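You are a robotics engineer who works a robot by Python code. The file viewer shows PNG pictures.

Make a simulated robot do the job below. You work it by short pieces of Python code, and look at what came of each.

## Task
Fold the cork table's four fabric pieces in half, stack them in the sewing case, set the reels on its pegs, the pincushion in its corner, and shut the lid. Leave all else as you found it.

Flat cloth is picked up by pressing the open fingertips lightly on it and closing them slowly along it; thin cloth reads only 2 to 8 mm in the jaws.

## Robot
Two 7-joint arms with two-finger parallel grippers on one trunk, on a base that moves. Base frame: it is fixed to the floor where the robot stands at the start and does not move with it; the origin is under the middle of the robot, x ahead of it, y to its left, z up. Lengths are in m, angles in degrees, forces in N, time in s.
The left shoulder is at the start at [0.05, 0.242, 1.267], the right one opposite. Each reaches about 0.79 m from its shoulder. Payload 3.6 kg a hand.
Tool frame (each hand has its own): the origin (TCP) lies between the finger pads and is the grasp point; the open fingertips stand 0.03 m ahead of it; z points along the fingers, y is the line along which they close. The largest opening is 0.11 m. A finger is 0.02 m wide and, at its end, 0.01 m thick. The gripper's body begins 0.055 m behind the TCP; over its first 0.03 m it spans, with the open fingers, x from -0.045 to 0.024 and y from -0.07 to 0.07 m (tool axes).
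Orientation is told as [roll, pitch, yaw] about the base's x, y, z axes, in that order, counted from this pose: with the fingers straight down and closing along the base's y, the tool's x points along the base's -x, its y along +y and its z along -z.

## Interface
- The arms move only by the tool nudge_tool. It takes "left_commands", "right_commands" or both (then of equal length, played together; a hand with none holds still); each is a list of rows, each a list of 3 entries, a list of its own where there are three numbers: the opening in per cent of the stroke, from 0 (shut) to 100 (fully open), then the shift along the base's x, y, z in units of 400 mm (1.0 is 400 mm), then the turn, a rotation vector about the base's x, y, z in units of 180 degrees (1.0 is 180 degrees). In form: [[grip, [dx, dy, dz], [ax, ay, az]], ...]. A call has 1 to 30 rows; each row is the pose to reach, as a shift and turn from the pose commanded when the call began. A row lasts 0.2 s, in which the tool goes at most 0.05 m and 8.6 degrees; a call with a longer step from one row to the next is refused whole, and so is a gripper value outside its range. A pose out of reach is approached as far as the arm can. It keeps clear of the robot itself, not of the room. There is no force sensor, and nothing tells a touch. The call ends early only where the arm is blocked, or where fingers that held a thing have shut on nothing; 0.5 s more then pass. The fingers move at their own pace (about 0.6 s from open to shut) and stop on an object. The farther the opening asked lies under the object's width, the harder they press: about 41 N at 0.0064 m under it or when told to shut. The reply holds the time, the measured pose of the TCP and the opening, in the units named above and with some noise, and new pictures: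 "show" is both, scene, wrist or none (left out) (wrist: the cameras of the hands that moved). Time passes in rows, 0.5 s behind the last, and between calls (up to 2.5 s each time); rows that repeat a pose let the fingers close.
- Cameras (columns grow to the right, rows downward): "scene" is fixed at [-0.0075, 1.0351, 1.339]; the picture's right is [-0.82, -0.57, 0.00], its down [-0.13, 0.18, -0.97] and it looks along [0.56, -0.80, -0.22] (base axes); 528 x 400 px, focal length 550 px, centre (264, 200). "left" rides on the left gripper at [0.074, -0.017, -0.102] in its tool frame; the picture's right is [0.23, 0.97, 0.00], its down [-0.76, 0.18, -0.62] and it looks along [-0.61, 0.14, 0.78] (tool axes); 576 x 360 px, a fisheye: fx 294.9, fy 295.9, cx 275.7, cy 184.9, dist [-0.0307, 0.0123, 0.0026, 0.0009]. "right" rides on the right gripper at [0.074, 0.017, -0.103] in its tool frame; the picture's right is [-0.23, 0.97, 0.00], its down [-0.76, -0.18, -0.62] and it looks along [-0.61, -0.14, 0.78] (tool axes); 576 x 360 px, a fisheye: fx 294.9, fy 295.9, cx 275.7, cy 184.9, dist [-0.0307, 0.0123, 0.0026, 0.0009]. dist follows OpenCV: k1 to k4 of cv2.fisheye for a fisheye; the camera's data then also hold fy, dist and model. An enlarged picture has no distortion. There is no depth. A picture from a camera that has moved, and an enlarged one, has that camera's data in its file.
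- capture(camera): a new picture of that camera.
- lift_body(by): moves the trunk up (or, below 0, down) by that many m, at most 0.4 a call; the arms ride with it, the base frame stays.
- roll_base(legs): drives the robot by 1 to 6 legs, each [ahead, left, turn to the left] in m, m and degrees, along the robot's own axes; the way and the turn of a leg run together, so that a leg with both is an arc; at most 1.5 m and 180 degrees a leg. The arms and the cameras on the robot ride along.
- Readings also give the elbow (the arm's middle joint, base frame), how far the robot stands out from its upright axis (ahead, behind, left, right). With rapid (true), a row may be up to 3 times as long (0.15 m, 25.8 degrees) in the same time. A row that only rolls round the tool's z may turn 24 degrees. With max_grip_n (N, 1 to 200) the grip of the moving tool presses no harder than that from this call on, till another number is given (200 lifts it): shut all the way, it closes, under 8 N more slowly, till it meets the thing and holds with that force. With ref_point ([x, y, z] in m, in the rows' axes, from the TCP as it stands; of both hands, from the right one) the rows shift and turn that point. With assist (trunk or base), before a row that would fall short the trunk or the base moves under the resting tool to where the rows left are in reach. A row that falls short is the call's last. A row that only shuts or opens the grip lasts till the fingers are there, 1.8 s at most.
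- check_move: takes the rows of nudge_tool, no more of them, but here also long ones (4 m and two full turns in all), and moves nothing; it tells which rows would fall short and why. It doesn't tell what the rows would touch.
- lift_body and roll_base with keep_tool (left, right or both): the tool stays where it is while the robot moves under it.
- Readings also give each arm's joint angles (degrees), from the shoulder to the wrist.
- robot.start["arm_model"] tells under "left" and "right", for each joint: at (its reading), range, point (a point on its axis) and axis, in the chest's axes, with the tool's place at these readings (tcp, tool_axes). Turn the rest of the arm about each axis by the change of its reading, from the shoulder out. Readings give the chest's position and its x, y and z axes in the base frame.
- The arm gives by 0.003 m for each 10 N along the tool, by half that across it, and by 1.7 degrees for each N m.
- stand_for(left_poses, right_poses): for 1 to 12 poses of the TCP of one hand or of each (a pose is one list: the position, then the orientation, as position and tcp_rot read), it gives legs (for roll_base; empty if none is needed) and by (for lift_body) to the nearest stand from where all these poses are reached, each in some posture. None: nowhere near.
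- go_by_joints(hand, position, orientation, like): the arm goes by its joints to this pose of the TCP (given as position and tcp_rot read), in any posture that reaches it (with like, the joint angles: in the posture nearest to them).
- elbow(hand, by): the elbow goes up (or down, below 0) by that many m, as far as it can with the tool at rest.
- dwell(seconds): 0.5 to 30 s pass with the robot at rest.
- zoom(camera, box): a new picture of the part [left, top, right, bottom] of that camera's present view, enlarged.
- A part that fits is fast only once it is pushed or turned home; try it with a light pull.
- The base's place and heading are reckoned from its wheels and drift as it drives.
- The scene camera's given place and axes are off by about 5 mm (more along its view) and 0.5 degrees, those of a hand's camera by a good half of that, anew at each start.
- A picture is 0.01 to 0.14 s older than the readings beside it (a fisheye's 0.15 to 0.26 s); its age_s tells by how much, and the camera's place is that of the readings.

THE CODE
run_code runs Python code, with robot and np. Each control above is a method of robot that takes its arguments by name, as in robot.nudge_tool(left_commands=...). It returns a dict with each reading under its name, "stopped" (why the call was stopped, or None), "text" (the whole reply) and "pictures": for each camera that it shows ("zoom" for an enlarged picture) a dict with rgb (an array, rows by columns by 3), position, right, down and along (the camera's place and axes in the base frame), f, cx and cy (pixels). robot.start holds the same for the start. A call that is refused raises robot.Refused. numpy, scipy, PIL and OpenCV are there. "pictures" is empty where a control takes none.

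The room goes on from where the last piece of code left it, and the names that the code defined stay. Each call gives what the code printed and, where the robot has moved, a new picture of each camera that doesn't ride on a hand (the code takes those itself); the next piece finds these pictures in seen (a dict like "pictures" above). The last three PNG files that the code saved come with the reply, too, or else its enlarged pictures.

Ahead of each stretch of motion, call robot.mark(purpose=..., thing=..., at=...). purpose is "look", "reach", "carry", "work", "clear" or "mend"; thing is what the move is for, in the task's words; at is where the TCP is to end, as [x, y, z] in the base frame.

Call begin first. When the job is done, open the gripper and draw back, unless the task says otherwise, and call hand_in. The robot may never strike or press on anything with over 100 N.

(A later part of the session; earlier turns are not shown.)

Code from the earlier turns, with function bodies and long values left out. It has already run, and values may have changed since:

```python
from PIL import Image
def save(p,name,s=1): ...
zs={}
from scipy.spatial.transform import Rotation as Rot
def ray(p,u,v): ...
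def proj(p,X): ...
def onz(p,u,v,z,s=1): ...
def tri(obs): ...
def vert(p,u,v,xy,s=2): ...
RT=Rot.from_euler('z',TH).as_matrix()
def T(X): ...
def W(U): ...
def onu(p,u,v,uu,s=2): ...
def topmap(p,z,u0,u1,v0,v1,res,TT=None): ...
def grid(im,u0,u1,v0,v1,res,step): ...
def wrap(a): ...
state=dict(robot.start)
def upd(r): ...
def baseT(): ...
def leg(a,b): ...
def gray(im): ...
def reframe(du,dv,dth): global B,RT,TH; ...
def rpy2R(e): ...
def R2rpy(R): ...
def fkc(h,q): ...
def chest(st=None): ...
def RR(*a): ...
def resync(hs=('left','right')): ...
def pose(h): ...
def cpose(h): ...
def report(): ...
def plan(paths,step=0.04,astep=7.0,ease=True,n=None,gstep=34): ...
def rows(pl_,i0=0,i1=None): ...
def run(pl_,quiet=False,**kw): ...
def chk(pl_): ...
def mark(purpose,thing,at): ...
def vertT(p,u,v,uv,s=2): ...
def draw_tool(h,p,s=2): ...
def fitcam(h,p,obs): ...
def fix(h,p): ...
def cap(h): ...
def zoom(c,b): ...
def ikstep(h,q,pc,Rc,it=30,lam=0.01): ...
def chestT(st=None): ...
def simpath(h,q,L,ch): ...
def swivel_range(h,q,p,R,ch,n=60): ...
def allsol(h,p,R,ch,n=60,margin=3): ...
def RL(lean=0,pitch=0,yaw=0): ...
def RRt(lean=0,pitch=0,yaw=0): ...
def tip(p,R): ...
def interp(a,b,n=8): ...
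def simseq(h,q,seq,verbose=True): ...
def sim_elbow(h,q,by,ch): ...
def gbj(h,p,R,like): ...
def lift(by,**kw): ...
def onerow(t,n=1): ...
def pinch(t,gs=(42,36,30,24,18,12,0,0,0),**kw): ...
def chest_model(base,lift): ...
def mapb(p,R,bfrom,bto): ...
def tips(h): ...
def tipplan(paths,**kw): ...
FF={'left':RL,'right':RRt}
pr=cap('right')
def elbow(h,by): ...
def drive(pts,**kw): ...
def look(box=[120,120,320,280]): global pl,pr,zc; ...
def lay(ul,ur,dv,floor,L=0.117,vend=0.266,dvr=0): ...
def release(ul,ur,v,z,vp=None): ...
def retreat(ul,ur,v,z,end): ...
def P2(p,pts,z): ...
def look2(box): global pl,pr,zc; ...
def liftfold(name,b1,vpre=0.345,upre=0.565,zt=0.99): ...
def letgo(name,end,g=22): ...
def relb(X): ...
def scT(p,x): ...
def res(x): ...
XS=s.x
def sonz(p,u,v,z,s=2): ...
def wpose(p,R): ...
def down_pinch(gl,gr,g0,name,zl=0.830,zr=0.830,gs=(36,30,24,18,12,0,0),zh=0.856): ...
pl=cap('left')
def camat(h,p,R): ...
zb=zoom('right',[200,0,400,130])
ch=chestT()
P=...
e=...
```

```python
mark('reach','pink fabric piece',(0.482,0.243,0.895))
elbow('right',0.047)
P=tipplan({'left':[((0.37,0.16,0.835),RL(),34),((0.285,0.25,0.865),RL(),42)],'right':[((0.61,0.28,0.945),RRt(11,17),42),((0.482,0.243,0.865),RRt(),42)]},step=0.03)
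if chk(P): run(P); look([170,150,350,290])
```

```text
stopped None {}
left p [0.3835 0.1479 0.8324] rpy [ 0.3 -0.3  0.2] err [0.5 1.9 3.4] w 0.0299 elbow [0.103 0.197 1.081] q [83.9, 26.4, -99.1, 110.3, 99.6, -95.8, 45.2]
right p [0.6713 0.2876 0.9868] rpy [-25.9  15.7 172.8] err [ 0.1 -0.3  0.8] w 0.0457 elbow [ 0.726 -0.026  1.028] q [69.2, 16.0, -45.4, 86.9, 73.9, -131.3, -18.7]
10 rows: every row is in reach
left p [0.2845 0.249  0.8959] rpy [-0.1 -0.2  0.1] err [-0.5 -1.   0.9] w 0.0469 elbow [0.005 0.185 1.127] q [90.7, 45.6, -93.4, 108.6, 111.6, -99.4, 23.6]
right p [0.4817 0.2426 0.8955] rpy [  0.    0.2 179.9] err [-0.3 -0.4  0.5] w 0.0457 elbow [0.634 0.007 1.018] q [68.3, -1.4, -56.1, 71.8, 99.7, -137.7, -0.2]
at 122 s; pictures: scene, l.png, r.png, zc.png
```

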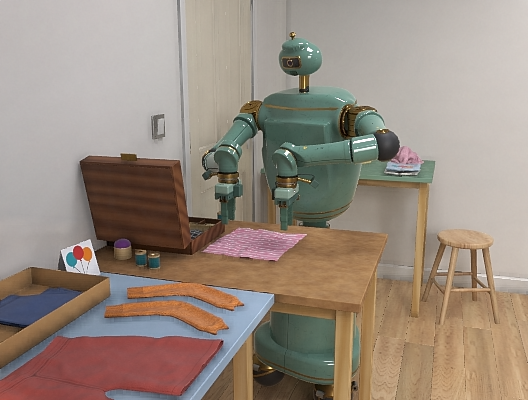

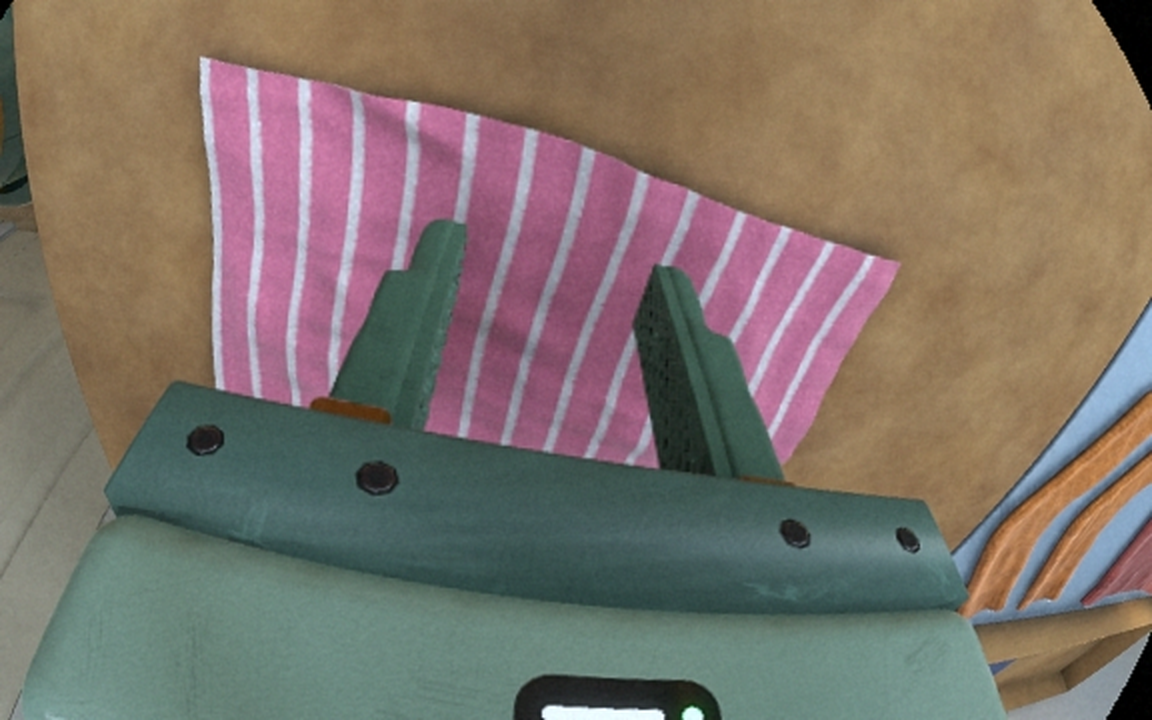

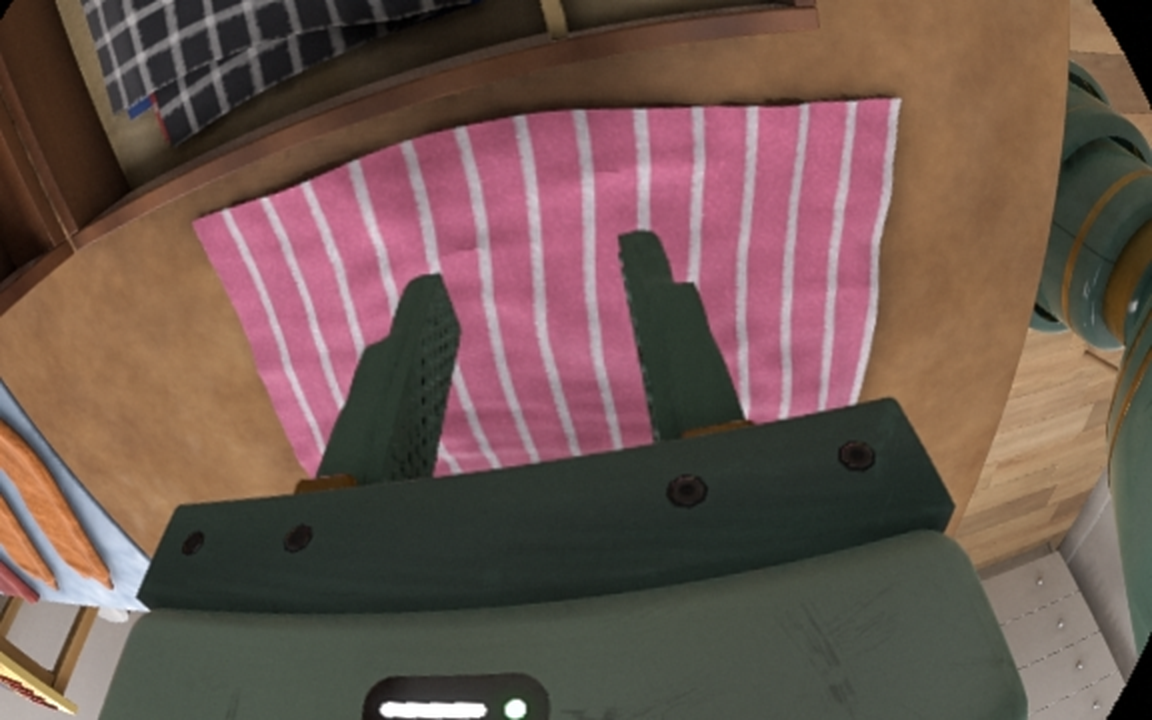

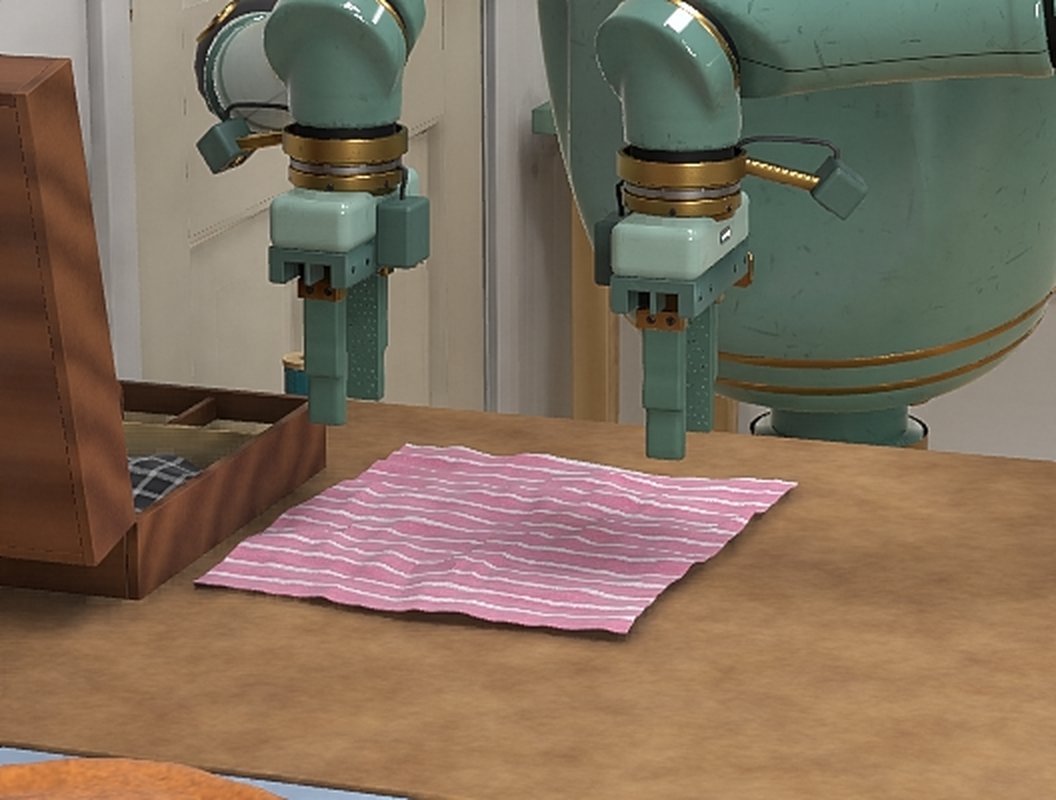

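```python
Lc=P2(pl,[(200,57),(901,262),(589,149),(578,200)],0.8025); Rc=P2(pr,[(901,98),(192,222),(521,117),(526,170)],0.8025)
print(Lc,Rc,np.linalg.norm(Lc[0]-Lc[1]),np.linalg.norm(Rc[0]-Rc[1]))
gl=np.array([Lc[2,0]+0.025,Lc[:2,1].mean()+0.004]); gr=np.array([Rc[2,0]-0.026,Rc[:2,1].mean()-0.005]); print(gl,gr)
down_pinch(gl,gr,42,'pink fabric piece',zl=0.829,zr=0.829,zh=0.85); look2([190,190,320,280])
```

```text
[[0.2536 0.1106]
 [0.2732 0.3972]
 [0.2676 0.257 ]
 [0.2872 0.2581]] [[0.4998 0.1017]
 [0.5139 0.3823]
 [0.5122 0.2417]
 [0.493  0.2448]] 0.2872934499167687 0.2809408480801755
[0.2926 0.2579] [0.4862 0.237 ]
5 rows: every row is in reach
left p [0.2921 0.2571 0.8325] rpy [0.1 0.  0.2] err [-0.4 -0.8  3.5] w 0.0445 elbow [0.02  0.184 1.09 ] q [82.8, 42.0, -93.8, 101.5, 102.3, -93.1, 18.9]
right p [0.4859 0.2366 0.8322] rpy [ -0.1   0.2 179.9] err [-0.3 -0.4  3.2] w 0.0456 elbow [ 0.627 -0.012  0.984] q [61.1, -1.5, -55.3, 69.3, 85.9, -127.8, -10.9]
left p [0.2925 0.2568 0.8326] rpy [ 0.3 -0.3  0.1] err [-0.  -1.2  3.6] w 0.0027 elbow [0.02  0.184 1.09 ] q [82.8, 42.1, -93.7, 101.7, 102.0, -92.9, 18.8]
right p [0.4854 0.2366 0.8322] rpy [ -0.3  -0.1 180. ] err [-0.8 -0.4  3.2] w 0.0024 elbow [ 0.628 -0.014  0.983] q [61.0, -1.4, -55.3, 69.5, 85.8, -127.5, -11.0]
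at 131 s; pictures: scene, za.png, zc.png
```

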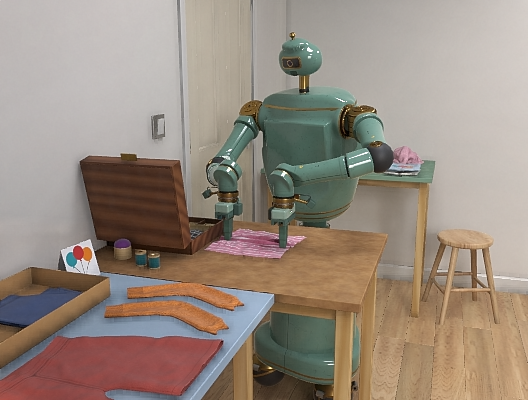

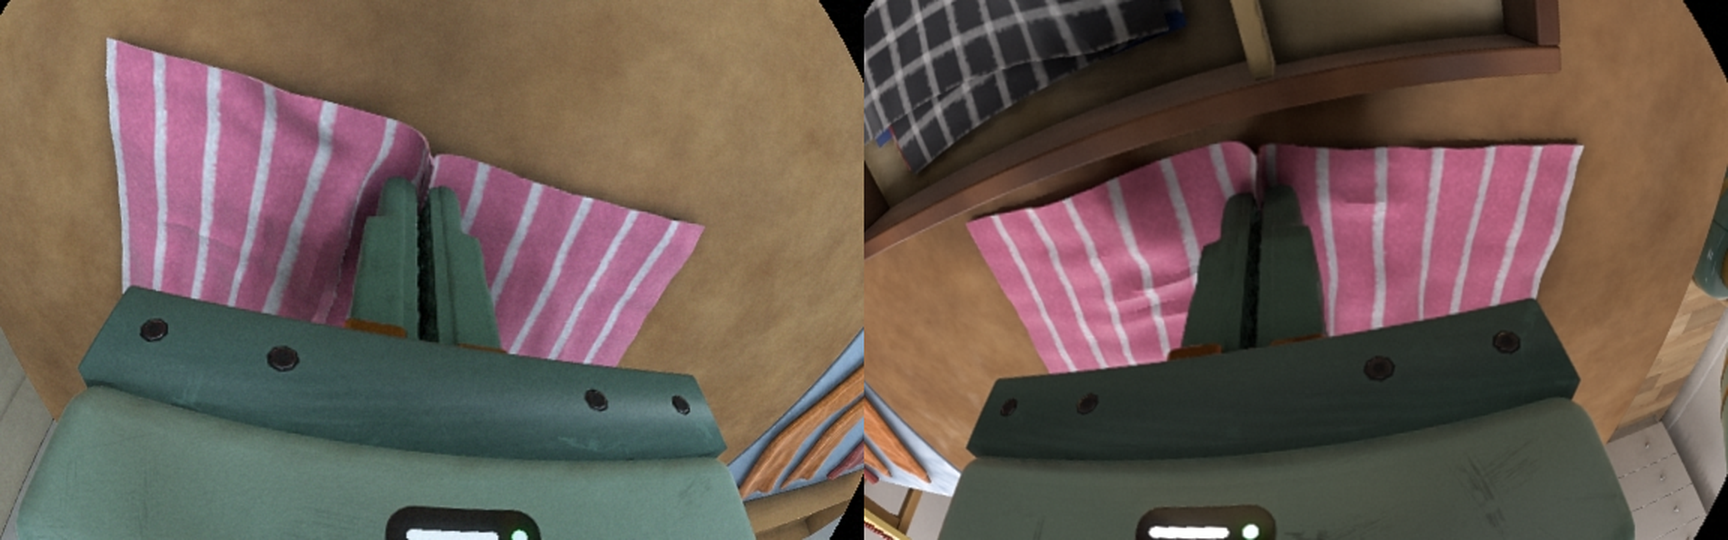

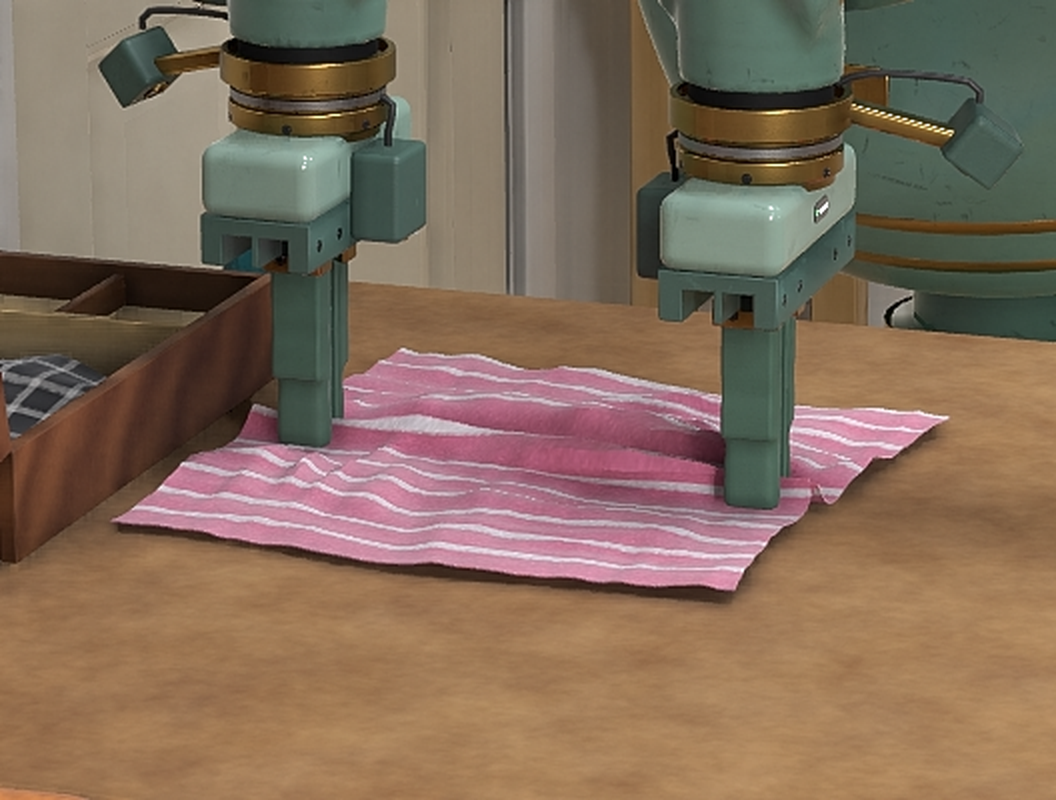

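```python
for h,p,pts in [('left',pl,[(106,38),(705,226)]),('right',pr,[(1584-864,145),(966-864,222)])]:
    print(h,[(T(onz(p,u,v,0.802,1.5))-pose(h)[0])[:2].round(4) for u,v in pts])
d=np.linalg.norm(gl-gr); path={}
for h,g,u in [('left',gl,0.47),('right',gr,0.47+d)]:
    p=np.array([u,0.33,0.995])
    path[h]=[((*g,0.85),FF[h](2,4),0),((*(g+(p[:2]-g)*0.18),0.945),FF[h](10,18),0),((*(g+(p[:2]-g)*0.5),0.985),FF[h](17,26),0),(p,FF[h](24,30),0)]
P=tipplan(path,step=0.03,astep=6)
for h in P:
    o=simpath(h,state[h+'_joint angles'],P[h],chestT()); print(h,[int(a[0][5]) for a in o],o[-1][0].round(),o[-1][2],max(a[2][0] for a in o))
print(np.array([np.linalg.norm((a[0]+.03*a[1][:,2])-(b[0]+.03*b[1][:,2])) for a,b in zip(P['left'],P['right'])]),d)
if max(a[2][0] for a in o)<0.735 and chk(P):
    mark('work','pink fabric piece',P['right'][-1][0]); run(P); look([120,120,320,280])
```

```text
left [array([-0.0459, -0.1182]), array([-0.0231,  0.1189])]
right [array([ 0.0075, -0.124 ]), array([0.0308, 0.1254])]
left [-93, -95, -95, -96, -97, -97, -96, -95, -93, -91, -88, -86, -85] [ 94.  29. -82. 102.  82. -85.  23.] [0.0934 0.2066 1.14  ] 0.0934050079015914
right [-129, -134, -138, -142, -144, -146, -147, -146, -144, -140, -135, -130, -128] [  77.   12.  -54.   81.   69. -128.  -14.] [ 0.712  -0.0019  1.0616] 0.7119924656734944
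[0.1947 0.1947 0.1947 0.1947 0.1946 0.1946 0.1945 0.1945 0.1945 0.1945 0.1946 0.1947 0.1947] 0.1947431163609728
13 rows: every row is in reach
left p [0.4585 0.3156 1.0195] rpy [ 32.3 -20.7 -12.7] err [ 0.7 -0.7  0.8] w 0.0026 elbow [0.093 0.208 1.139] q [93.8, 28.9, -81.6, 101.8, 81.8, -85.9, 23.0]
right p [0.6526 0.3162 1.0196] rpy [-32.2  20.9 167.5] err [ 0.1 -0.1  0.9] w 0.0019 elbow [ 0.726 -0.002  1.082] q [81.5, 15.2, -61.0, 81.8, 73.9, -125.1, -11.1]
at 134 s; pictures: scene, l.png, r.png, zc.png
```

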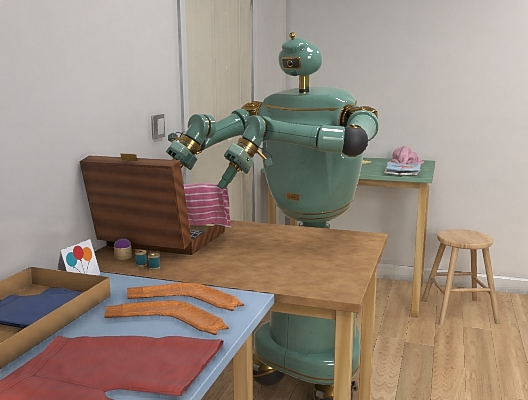

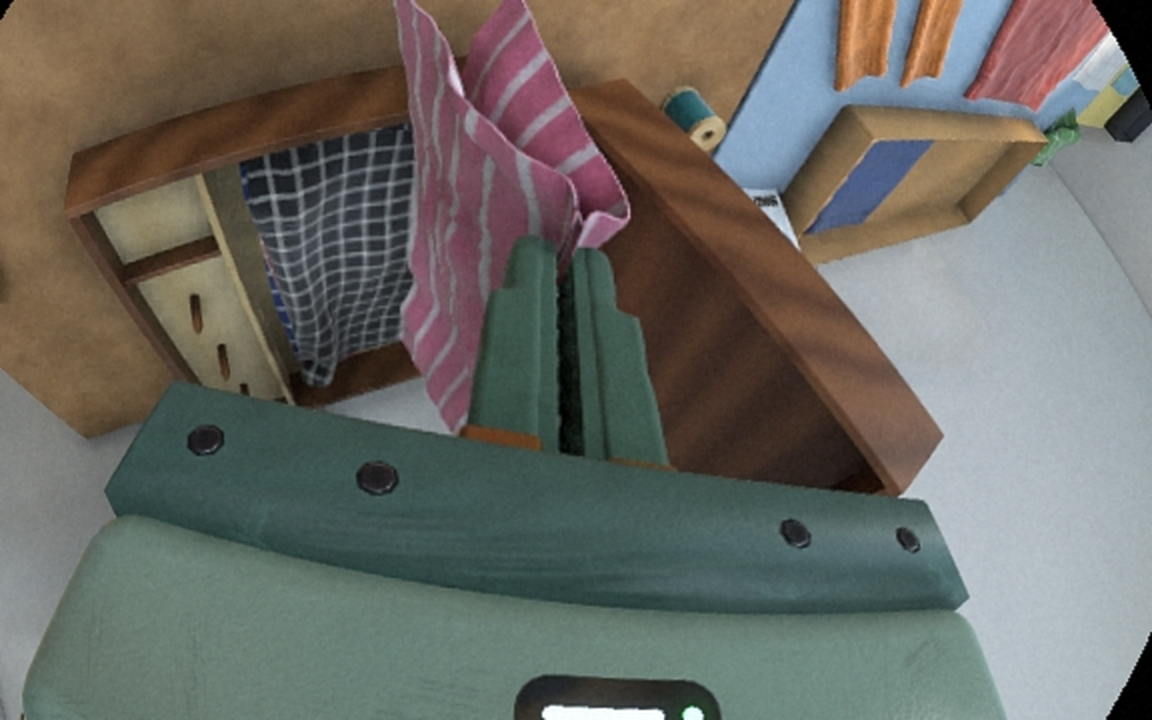

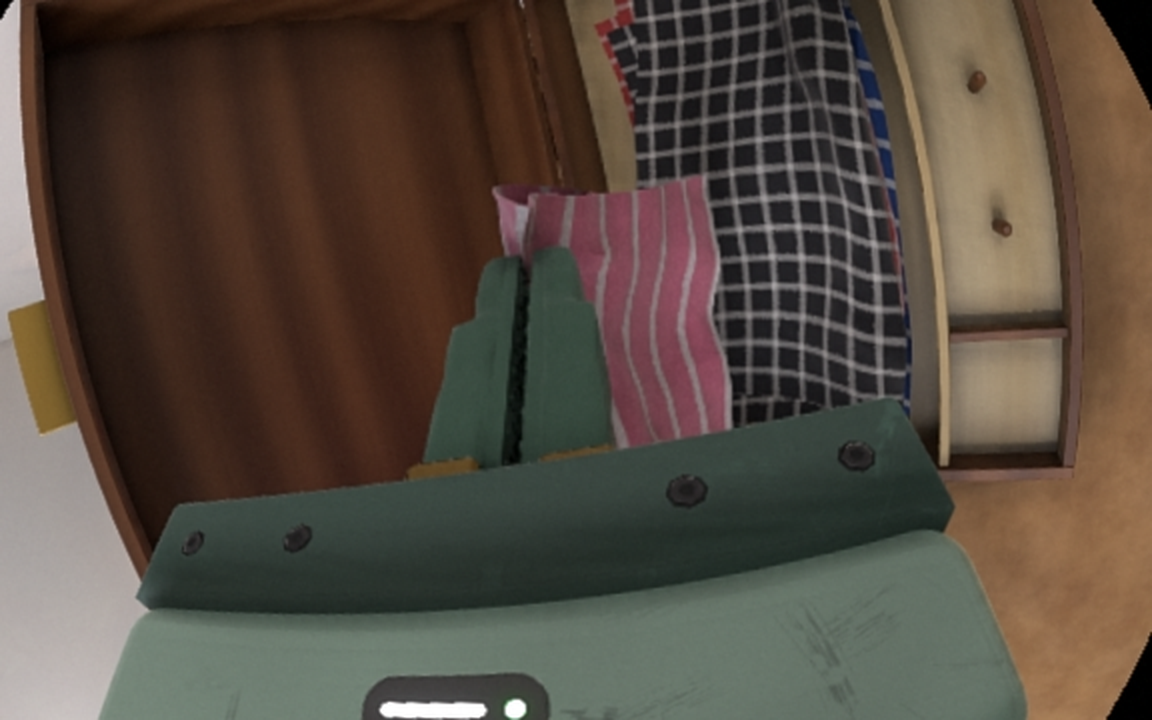

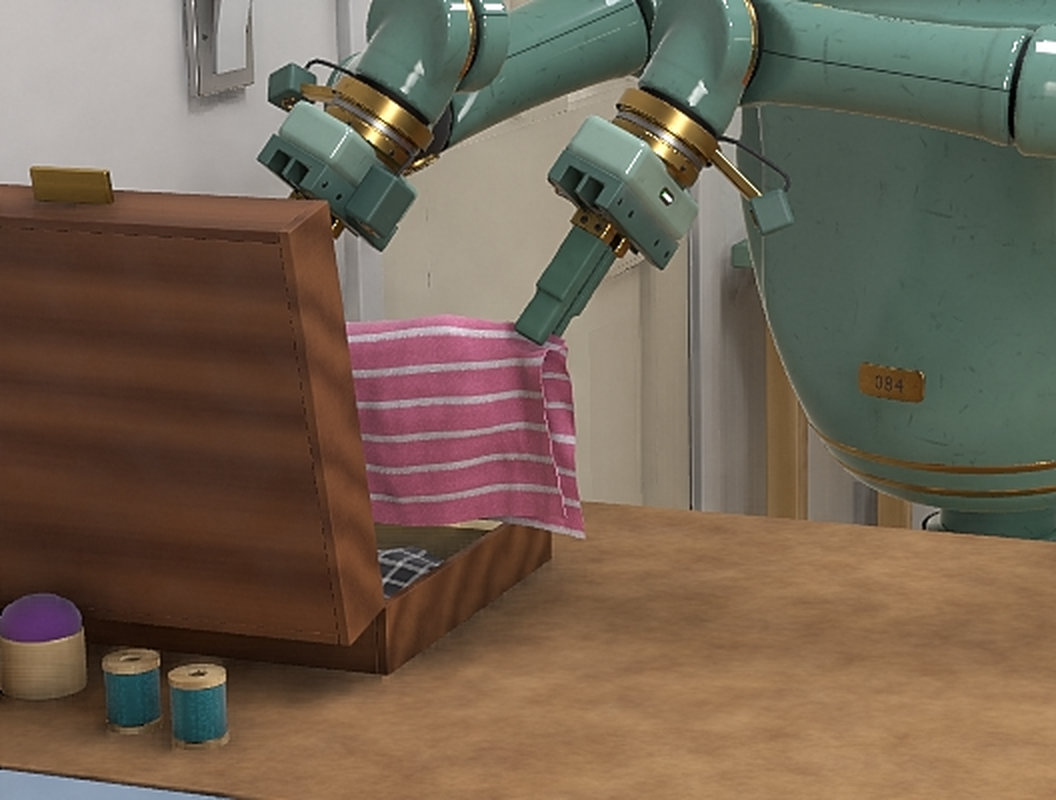

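```python
mark('carry','pink fabric piece',(0.772,0.25,0.865))
elbow('right',-0.068)
path={}; floor=0.821; zt=floor+0.122; dv=0.006
for h,u in [('left',0.590),('right',0.784)]:
    F=FF[h]
    path[h]=[((u-0.03,0.345,0.995),F(25,30),0),((u,0.365+dv,0.972),F(25,30),0),((u,0.388+dv,zt+0.006),F(25,30),0),((u,0.372+dv,zt-0.012),F(25,29),0),((u,0.32+dv,floor+0.062),F(25,26),0),((u,0.252+dv,floor+0.017),F(25,22),0)]
P=tipplan(path,step=0.019)
o=simpath('right',state['right_joint angles'],P['right'],chestT()); print('elbow u max',max(a[2][0] for a in o).round(3),[int(a[0][5]) for a in o])
if max(a[2][0] for a in o)<0.745 and chk(P): run(P); look([130,150,290,280])
```

```text
stopped None {}
left p [0.4583 0.3156 1.0186] rpy [ 32.3 -20.7 -12.6] err [ 0.5 -0.7 -0.1] w 0.0026 elbow [0.093 0.207 1.14 ] q [93.5, 28.9, -81.7, 101.8, 81.5, -85.7, 22.9]
right p [0.6528 0.3159 1.0189] rpy [-32.6  20.7 167.4] err [ 0.2 -0.4  0.2] w 0.0019 elbow [ 0.656 -0.003  1.014] q [66.0, 1.4, -33.3, 82.0, 50.3, -134.0, -26.9]
elbow u max 0.74 [-132, -130, -127, -124, -121, -117, -110, -104, -97, -93, -96, -98, -100, -102, -104, -106, -108, -109, -111, -111]
20 rows: every row is in reach
left p [0.5771 0.2467 0.8641] rpy [ 23.9 -23.2  -9.8] err [-0.2 -1.2  0.9] w 0.0026 elbow [0.209 0.174 1.052] q [78.3, 6.4, -87.7, 80.8, 65.8, -74.5, 26.3]
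right p [0.7707 0.2473 0.8643] rpy [-24.1  22.9 170.4] err [-0.6 -0.5  1.1] w 0.0019 elbow [ 0.738 -0.096  0.956] q [50.5, 21.7, -35.7, 85.4, 47.5, -112.4, -40.5]
at 140 s; pictures: scene, l.png, r.png, zc.png
```

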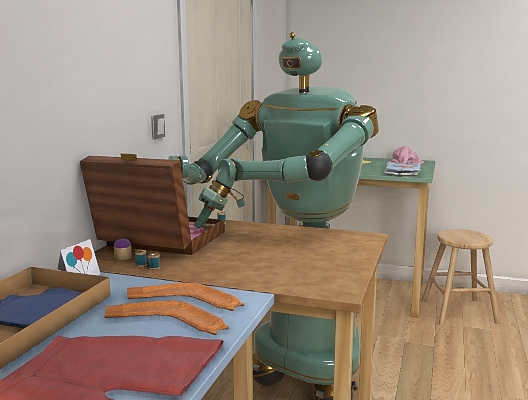

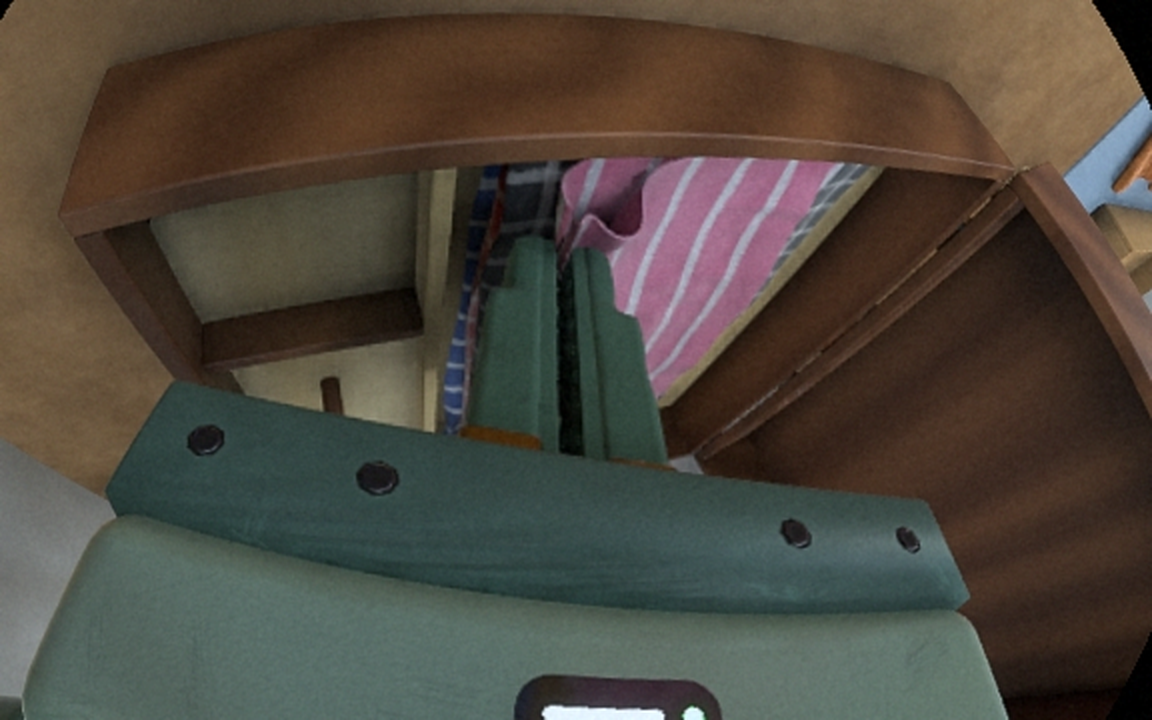

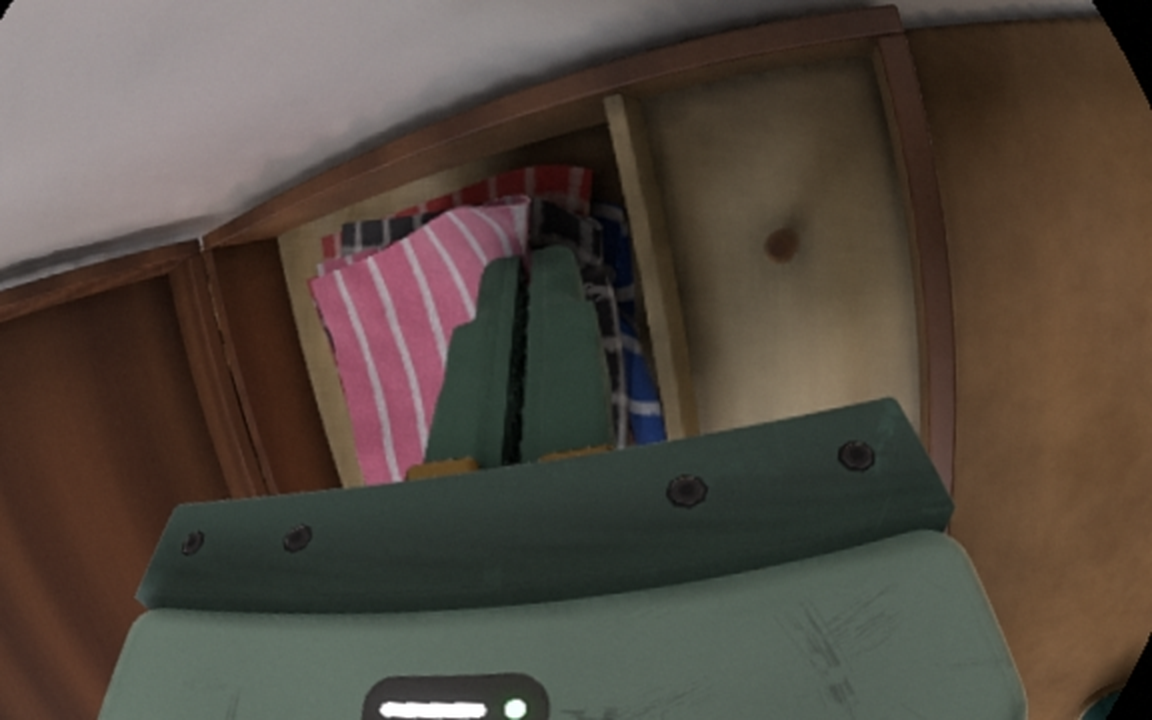

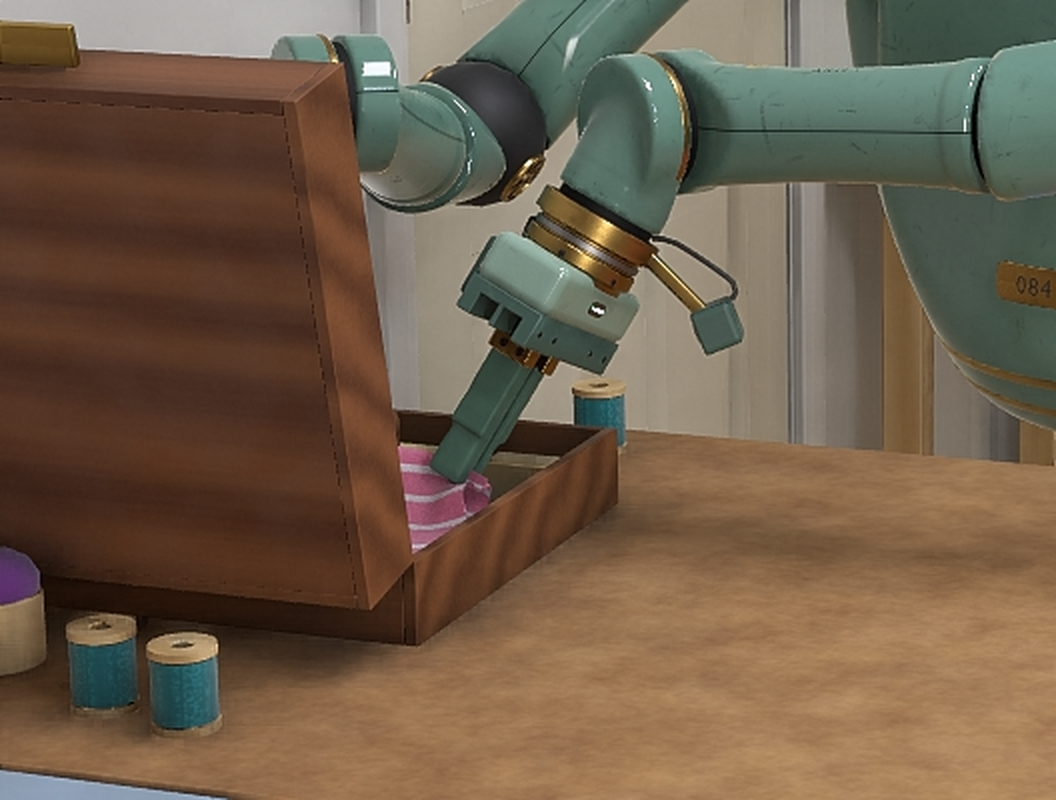

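```python
letgo('pink fabric piece',{'left':[((0.50,0.26,0.96),RL(22,16),45)],'right':[((0.68,0.29,0.97),RRt(17,26),42)]})
za=zoom('right',[150,0,450,200]); a=(0.52,0.86,0.13,0.43,0.0004)
Image.fromarray(grid(topmap(za,0.825,*a),*a,0.05)).save('m.png'); zl=zoom('left',[130,30,400,230]); save(zl,'zb.png',2)
zch=zoom('scene',[220,70,420,260]); save(zch,'zc.png',2); st_ch=dict(state)
```

```text
elbow u max 0.736 [-116, -123, -130, -135, -140, -142, -142]
7 rows: every row is in reach
left p [0.4881 0.2519 0.9866] rpy [ 17.1 -21.1  -6.4] err [-0.6 -0.5 -0.1] w 0.0505 elbow [0.129 0.207 1.129] q [91.8, 22.3, -82.0, 100.4, 92.8, -90.5, 31.4]
right p [0.6705 0.2773 0.9967] rpy [-27.2  15.5 172.4] err [-0.8 -0.1  0.9] w 0.0469 elbow [ 0.675 -0.027  0.986] q [59.9, 5.7, -27.6, 91.2, 63.2, -142.8, -24.9]
at 143 s; pictures: scene, m.png, zb.png, zc.png
```

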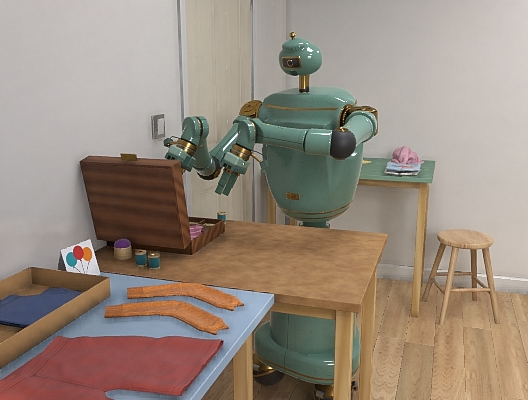

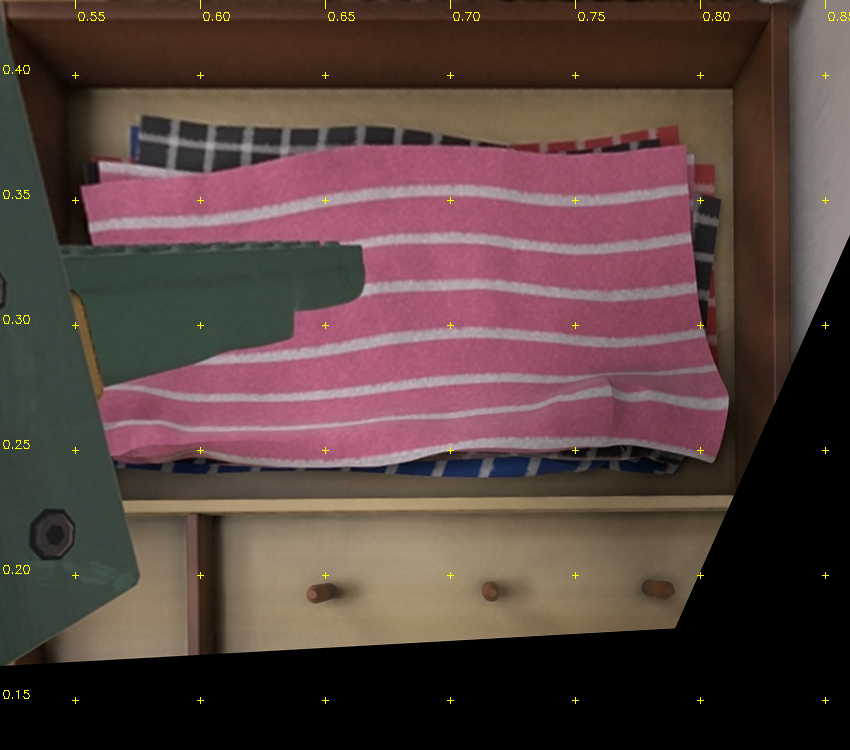

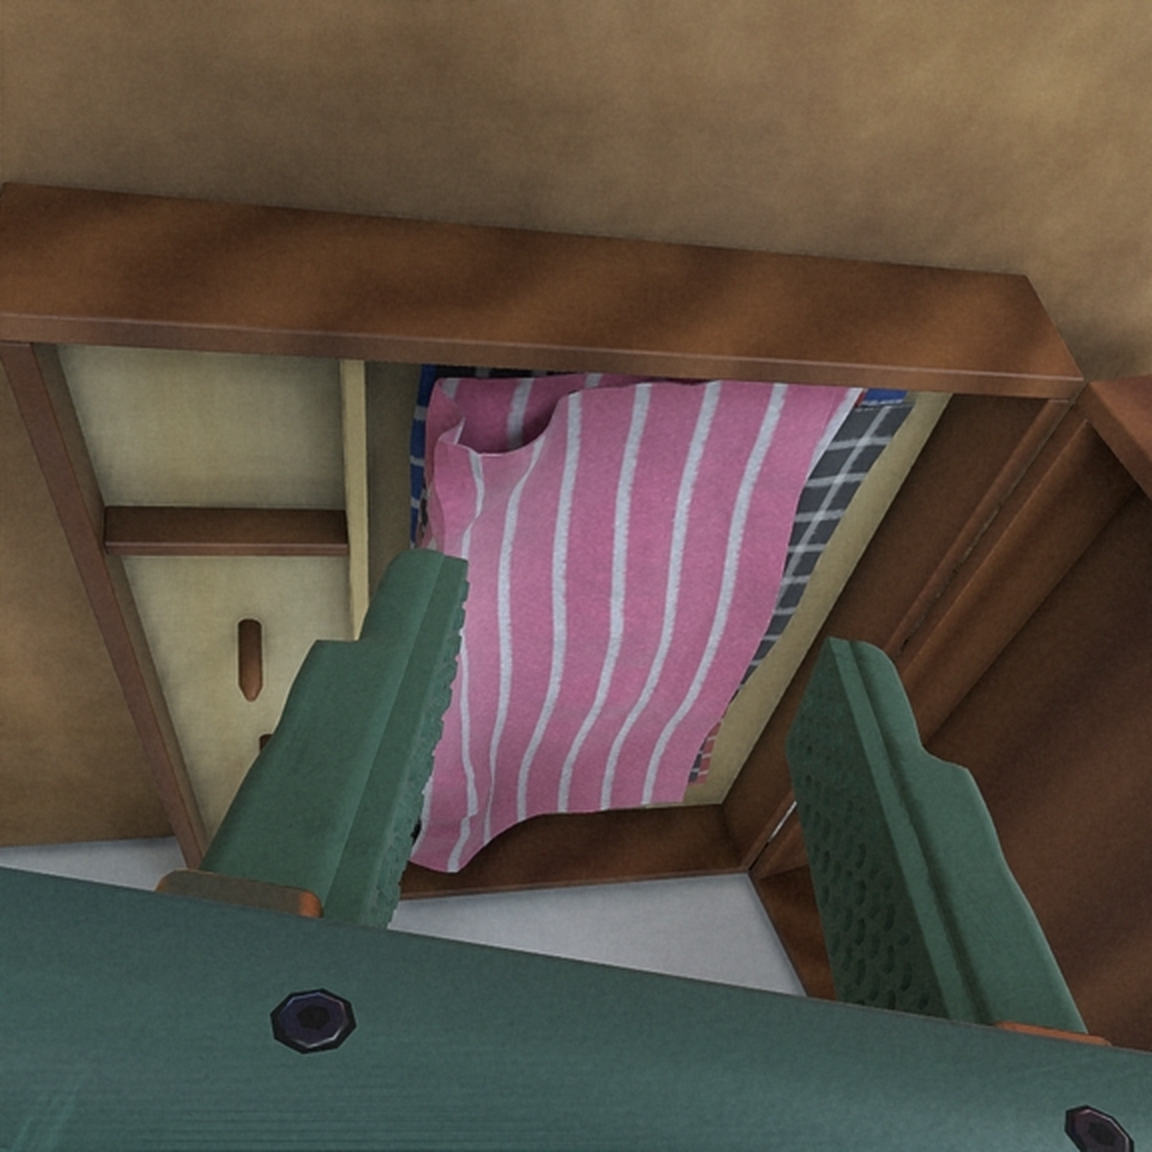

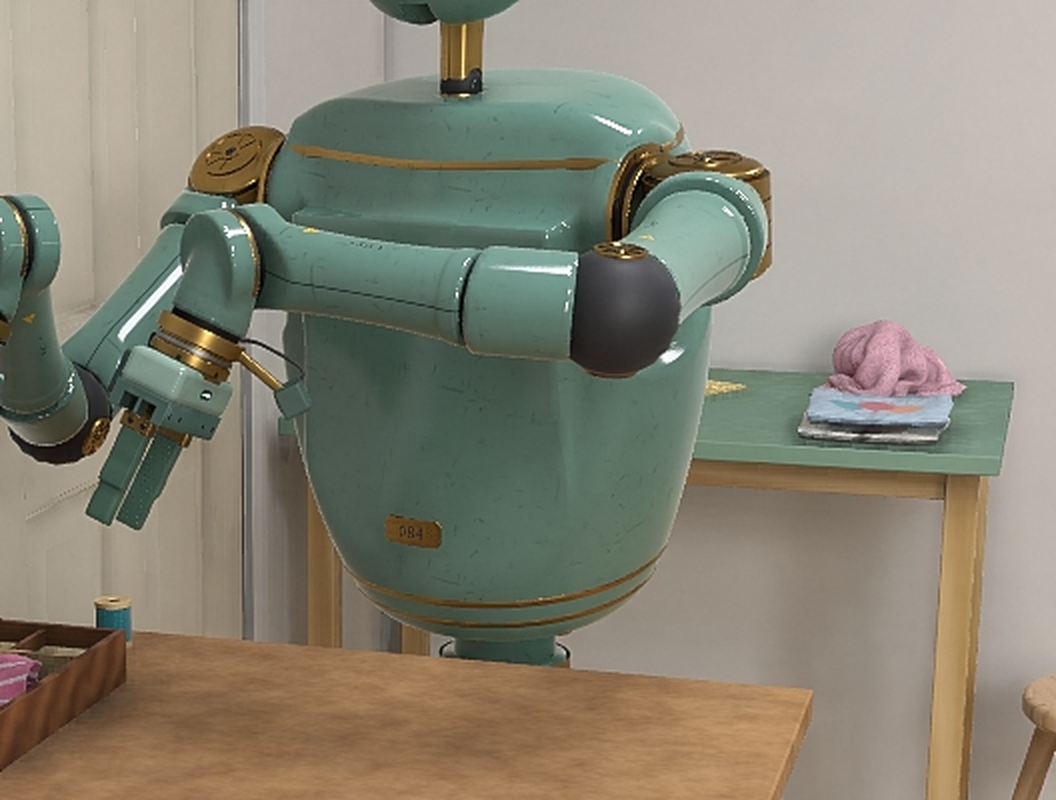

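```python
q=scT(zch,XS); c,C=chestT(st_ch); c=c+np.array([0.007,-0.006,0])
def chest_pt(u,v,n,d):
    o,r=ray(q,(u+.5)/2-.5,(v+.5)/2-.5); o=C.T@(o-c); r=C.T@r; n=np.array(n,float); return o+r*(d-o@n)/(r@n)
print('nameplate',chest_pt(413,531,(0,1,0),0),'neck',chest_pt(461,90,(0,1,0),0),'waist',chest_pt(505,650,(0,1,0),0))
for x in (0.09,0.11,0.13): print(x,'plate corners',chest_pt(295,211,(1,0,0),x),chest_pt(545,226,(1,0,0),x))
vd=C.T@(c-q['position']); vd[2]=0; vd/=np.linalg.norm(vd); print('view dir',vd)
for uv in [(290,130),(287,330),(298,430),(312,500),(345,570),(390,612),(440,635),(712,330),(698,440),(675,530),(640,595),(570,632),(560,68)]:
    X=chest_pt(*uv,vd,0); print(uv,X,np.hypot(X[0],X[1]).round(3))
# side silhouette at the start
c0,C0=chest(robot.start)
for uv in [(1056,262),(1010,480),(990,590),(985,660),(995,730),(1020,770),(1050,798)]:
    o,r=ray(zs['d'],uv[0]/2,uv[1]/2); X=o+r*(0.06-o[1])/r[1]; print('start',C0.T@(X-c0))
q_=pl
for uv in [(106,490),(968,600),(176,381),(928,502)]:
    o,r=ray(pl,uv[0]/2,uv[1]/2); print(uv,[ (RT@RL(25,22)).T@(o-W(tip((0.59,0.258,0.838),RL(25,22))))+((RT@RL(25,22)).T@r)*((0.022-((RT@RL(25,22)).T@(o-W(tip((0.59,0.258,0.838),RL(25,22)))))[0])/((RT@RL(25,22)).T@r)[0])])
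```

```text
nameplate [ 0.1301  0.     -0.2731] neck [-0.0015  0.      0.0995] waist [-0.0031  0.     -0.4456]
0.09 plate corners [ 0.09   -0.1287  0.0052] [0.09   0.1356 0.0066]
0.11 plate corners [ 0.11   -0.1129  0.0109] [0.11   0.1482 0.0123]
0.13 plate corners [ 0.13   -0.0971  0.0166] [0.13   0.1608 0.018 ]
view dir [-0.8289 -0.5594  0.    ]
(290, 130) [ 0.0862 -0.1278  0.0783] 0.154
(287, 330) [ 0.0985 -0.146  -0.106 ] 0.176
(298, 430) [ 0.0984 -0.1458 -0.2038] 0.176
(312, 500) [ 0.095  -0.1407 -0.2746] 0.17
(345, 570) [ 0.0813 -0.1204 -0.3485] 0.145
(390, 612) [ 0.0593 -0.0878 -0.3957] 0.106
(440, 635) [ 0.0334 -0.0496 -0.4237] 0.06
(712, 330) [-0.1189  0.1761 -0.1402] 0.212
(698, 440) [-0.1094  0.1621 -0.2454] 0.196
(675, 530) [-0.0953  0.1412 -0.3334] 0.17
(640, 595) [-0.0751  0.1113 -0.3973] 0.134
(570, 632) [-0.0366  0.0543 -0.4305] 0.065
(560, 68) [-0.0498  0.0739  0.1108] 0.089
start [ 0.1193  0.06   -0.1027]
start [ 0.1373  0.06   -0.2056]
start [ 0.1454  0.06   -0.2599]
start [ 0.1473  0.06   -0.2948]
start [ 0.1426  0.06   -0.329 ]
start [ 0.1314  0.06   -0.3471]
start [ 0.1183  0.06   -0.3587]
(106, 490) [array([ 0.022 , -0.0563, -0.0741])]
(968, 600) [array([ 0.022 ,  0.0557, -0.0743])]
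(176, 381) [array([ 0.022 , -0.0559, -0.0555])]
(928, 502) [array([ 0.022 ,  0.0567, -0.055 ])]
at 143 s; pictures: none, as the robot has not moved
```

```python
def chest_model(base,lift):
    pit=np.radians(np.polyval(np.polyfit([0,0.1,0.3],[4.85,9.5,23.9],2),-lift)); Rz=Rot.from_euler('z',base[2],degrees=True).as_matrix()
    x=np.polyval(np.polyfit([0,0.1,0.3],[0.031,0.060,0.149],2),-lift)
    return np.array([base[0],base[1],0])+Rz@np.array([x,0,1.2686+lift]), Rz@Rot.from_euler('y',pit).as_matrix()
def RG(az,dep,roll=0):
    a,d=np.radians([az,dep]); z=np.array([np.cos(a)*np.cos(d),np.sin(a)*np.cos(d),-np.sin(d)]); x=np.array([np.cos(a)*np.sin(d),np.sin(a)*np.sin(d),np.cos(d)])
    return np.c_[x,np.cross(z,x),z]@Rot.from_euler('z',roll,degrees=True).as_matrix()
pr=cap('right'); pl=cap('left'); save(pr,'r.png',2)
bt=baseT(); b2=(0.27,-0.44,72)
p,R=mapb(*pose('right'),bt,b2)
A=RG(80,48); Bp=RG(60,48)
simseq('right',state['right_joint angles'],[('now',p,R,b2,-0.1),('pre',tip((0.588,0.02,0.89),A),A,b2,-0.1),('grasp',tip((0.595,0.058,0.826),A),A,b2,-0.1),('up',tip((0.61,0.08,0.90),A),A,b2,-0.1),('over',tip((0.786,0.2,0.90),Bp),Bp,b2,-0.1),('on',tip((0.786,0.2,0.852),Bp),Bp,b2,-0.1)])
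```

```text
right now err 0.000 [  60.    6.  -28.   91.   63. -142.  -25.] elbow [ 0.62  -0.2    0.988] max u 0.620
right pre err 0.000 [  46.   38.  -50.  124.   54. -102.  -97.] elbow [ 0.744 -0.334  0.969] max u 0.744
right grasp err 0.000 [  45.   35.  -54.  109.   42.  -86. -105.] elbow [ 0.727 -0.327  0.955] max u 0.742
right up err 0.000 [  53.   34.  -50.  110.   55.  -96. -106.] elbow [ 0.736 -0.298  0.983] max u 0.736
right over err 0.000 [  71.   23.  -47.   57.   48.  -75. -122.] elbow [ 0.705 -0.216  1.04 ] max u 0.736
right on err 0.000 [  68.   21.  -49.   52.   44.  -66. -124.] elbow [ 0.695 -0.216  1.027] max u 0.704
at 143 s; pictures: r.png
```

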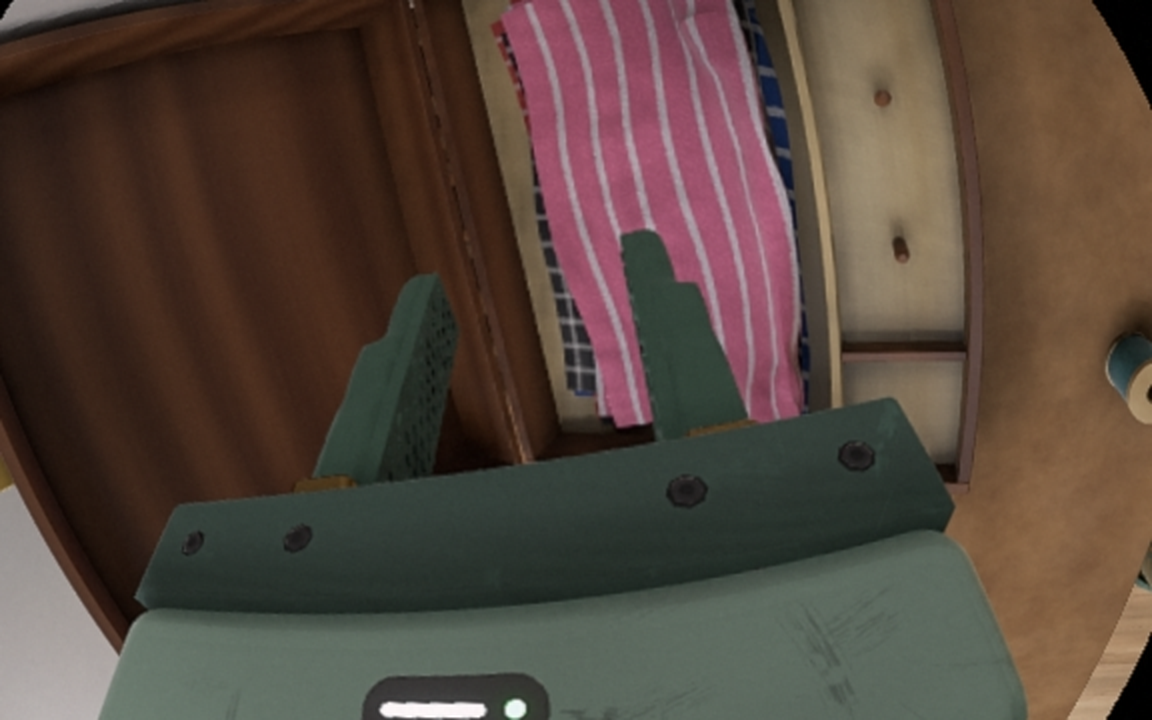

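```python
mark('reach','reel',(0.583,0.0,0.91))
drive([(0.235,-0.425,70)])
A=RG(75,48)
P=tipplan({'left':[((0.11,0.09,1.04),RG(100,42),55)],'right':[((0.585,0.025,0.885),A,55)]},step=0.035,astep=7.5)
for h in P:
    o=simpath(h,state[h+'_joint angles'],P[h],chestT()); print(h,[int(a[0][5]) for a in o],o[-1][0].round(),o[-1][2],max(a[2][0] for a in o))
if max(a[2][0] for a in o)<0.75 and chk(P): run(P); pr=cap('right'); save(pr,'r.png',2); zr3=zoom('right',[190,60,370,230]); save(zr3,'z.png',2)
```

```text
[[-0.1844, 0.0253, -0.8]] stopped None {} base [ 0.2359 -0.426  70.4   ]
left p [0.4096 0.0854 0.9874] rpy [ 17.2 -21.1  -7. ] err [0. 0. 0.] w 0.0505 elbow [0.05  0.045 1.129] q [91.8, 22.3, -82.0, 100.4, 92.8, -90.4, 31.4]
right p [0.5918 0.1089 0.9971] rpy [-27.2  15.5 171.8] err [0. 0. 0.] w 0.0469 elbow [ 0.593 -0.194  0.986] q [59.9, 5.7, -27.6, 91.2, 63.3, -142.8, -24.9]
left [-92, -95, -99, -103, -107, -111, -114, -118, -121, -125, -128, -131, -134, -136, -137] [ 112.   60.  -97.  144.  105. -137.  -17.] [-0.1456 -0.0134  1.2012] 0.044519210165146816
right [-141, -140, -138, -136, -133, -130, -127, -124, -120, -117, -113, -109, -106, -103, -101] [  45.   40.  -49.  123.   53. -102.  -95.] [ 0.7163 -0.3382  0.9696] 0.7162872429810714
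15 rows: left hand would fall short: row 14, 15 (row 14: joint 4 at its end (1 is at the shoulder); short by 0.015 m and 4.0 degrees; the last pose is in reach with the trunk moved by 0.1 m; with assist the robot looks for a place from which the rows are in reach)
at 145 s; pictures: scene
```

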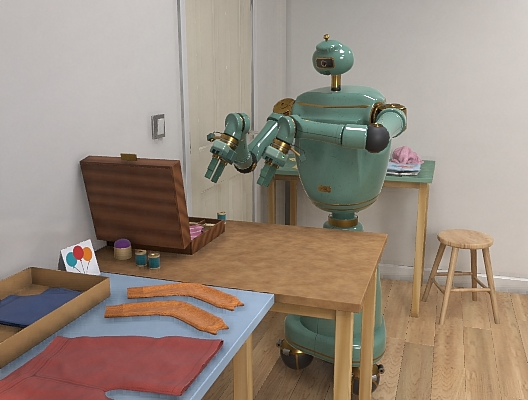

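```python
P=tipplan({'left':[((0.10,0.27,1.08),RG(105,40),55)],'right':[((0.585,0.025,0.885),A,55)]},step=0.035,astep=7.5)
for h in P:
    o=simpath(h,state[h+'_joint angles'],P[h],chestT()); print(h,[int(a[0][5]) for a in o],o[-1][0].round(),o[-1][2],max(a[2][0] for a in o))
if max(a[2][0] for a in o)<0.75 and chk(P): run(P); pr=cap('right'); save(pr,'r.png',2); zr3=zoom('right',[190,60,370,230]); save(zr3,'z.png',2)
```

```text
left [-92, -96, -100, -104, -108, -112, -115, -118, -120, -121, -121, -120, -117, -116] [ 103.   55.  -84.  110.   83. -116.  -58.] [-0.1232  0.0031  1.1794] 0.044249319216119215
right [-141, -140, -137, -135, -132, -129, -125, -122, -118, -114, -110, -106, -103, -101] [  45.   40.  -49.  123.   53. -102.  -95.] [ 0.7163 -0.3382  0.9696] 0.7163034495455975
14 rows: every row is in reach
left p [0.1065 0.2491 1.0987] rpy [ -0.3  50.2 -75.2] err [ 0.5  1.3 -0.6] w 0.0595 elbow [-0.123  0.003  1.18 ] q [103.1, 55.4, -84.1, 109.7, 83.3, -116.3, -57.4]
right p [0.5802 0.0065 0.9062] rpy [  -0.1   41.6 -104.9] err [ 0.4  0.8 -1.1] w 0.0588 elbow [ 0.718 -0.337  0.972] q [45.8, 40.0, -49.9, 122.7, 53.4, -101.6, -95.0]
at 148 s; pictures: scene, r.png, z.png
```

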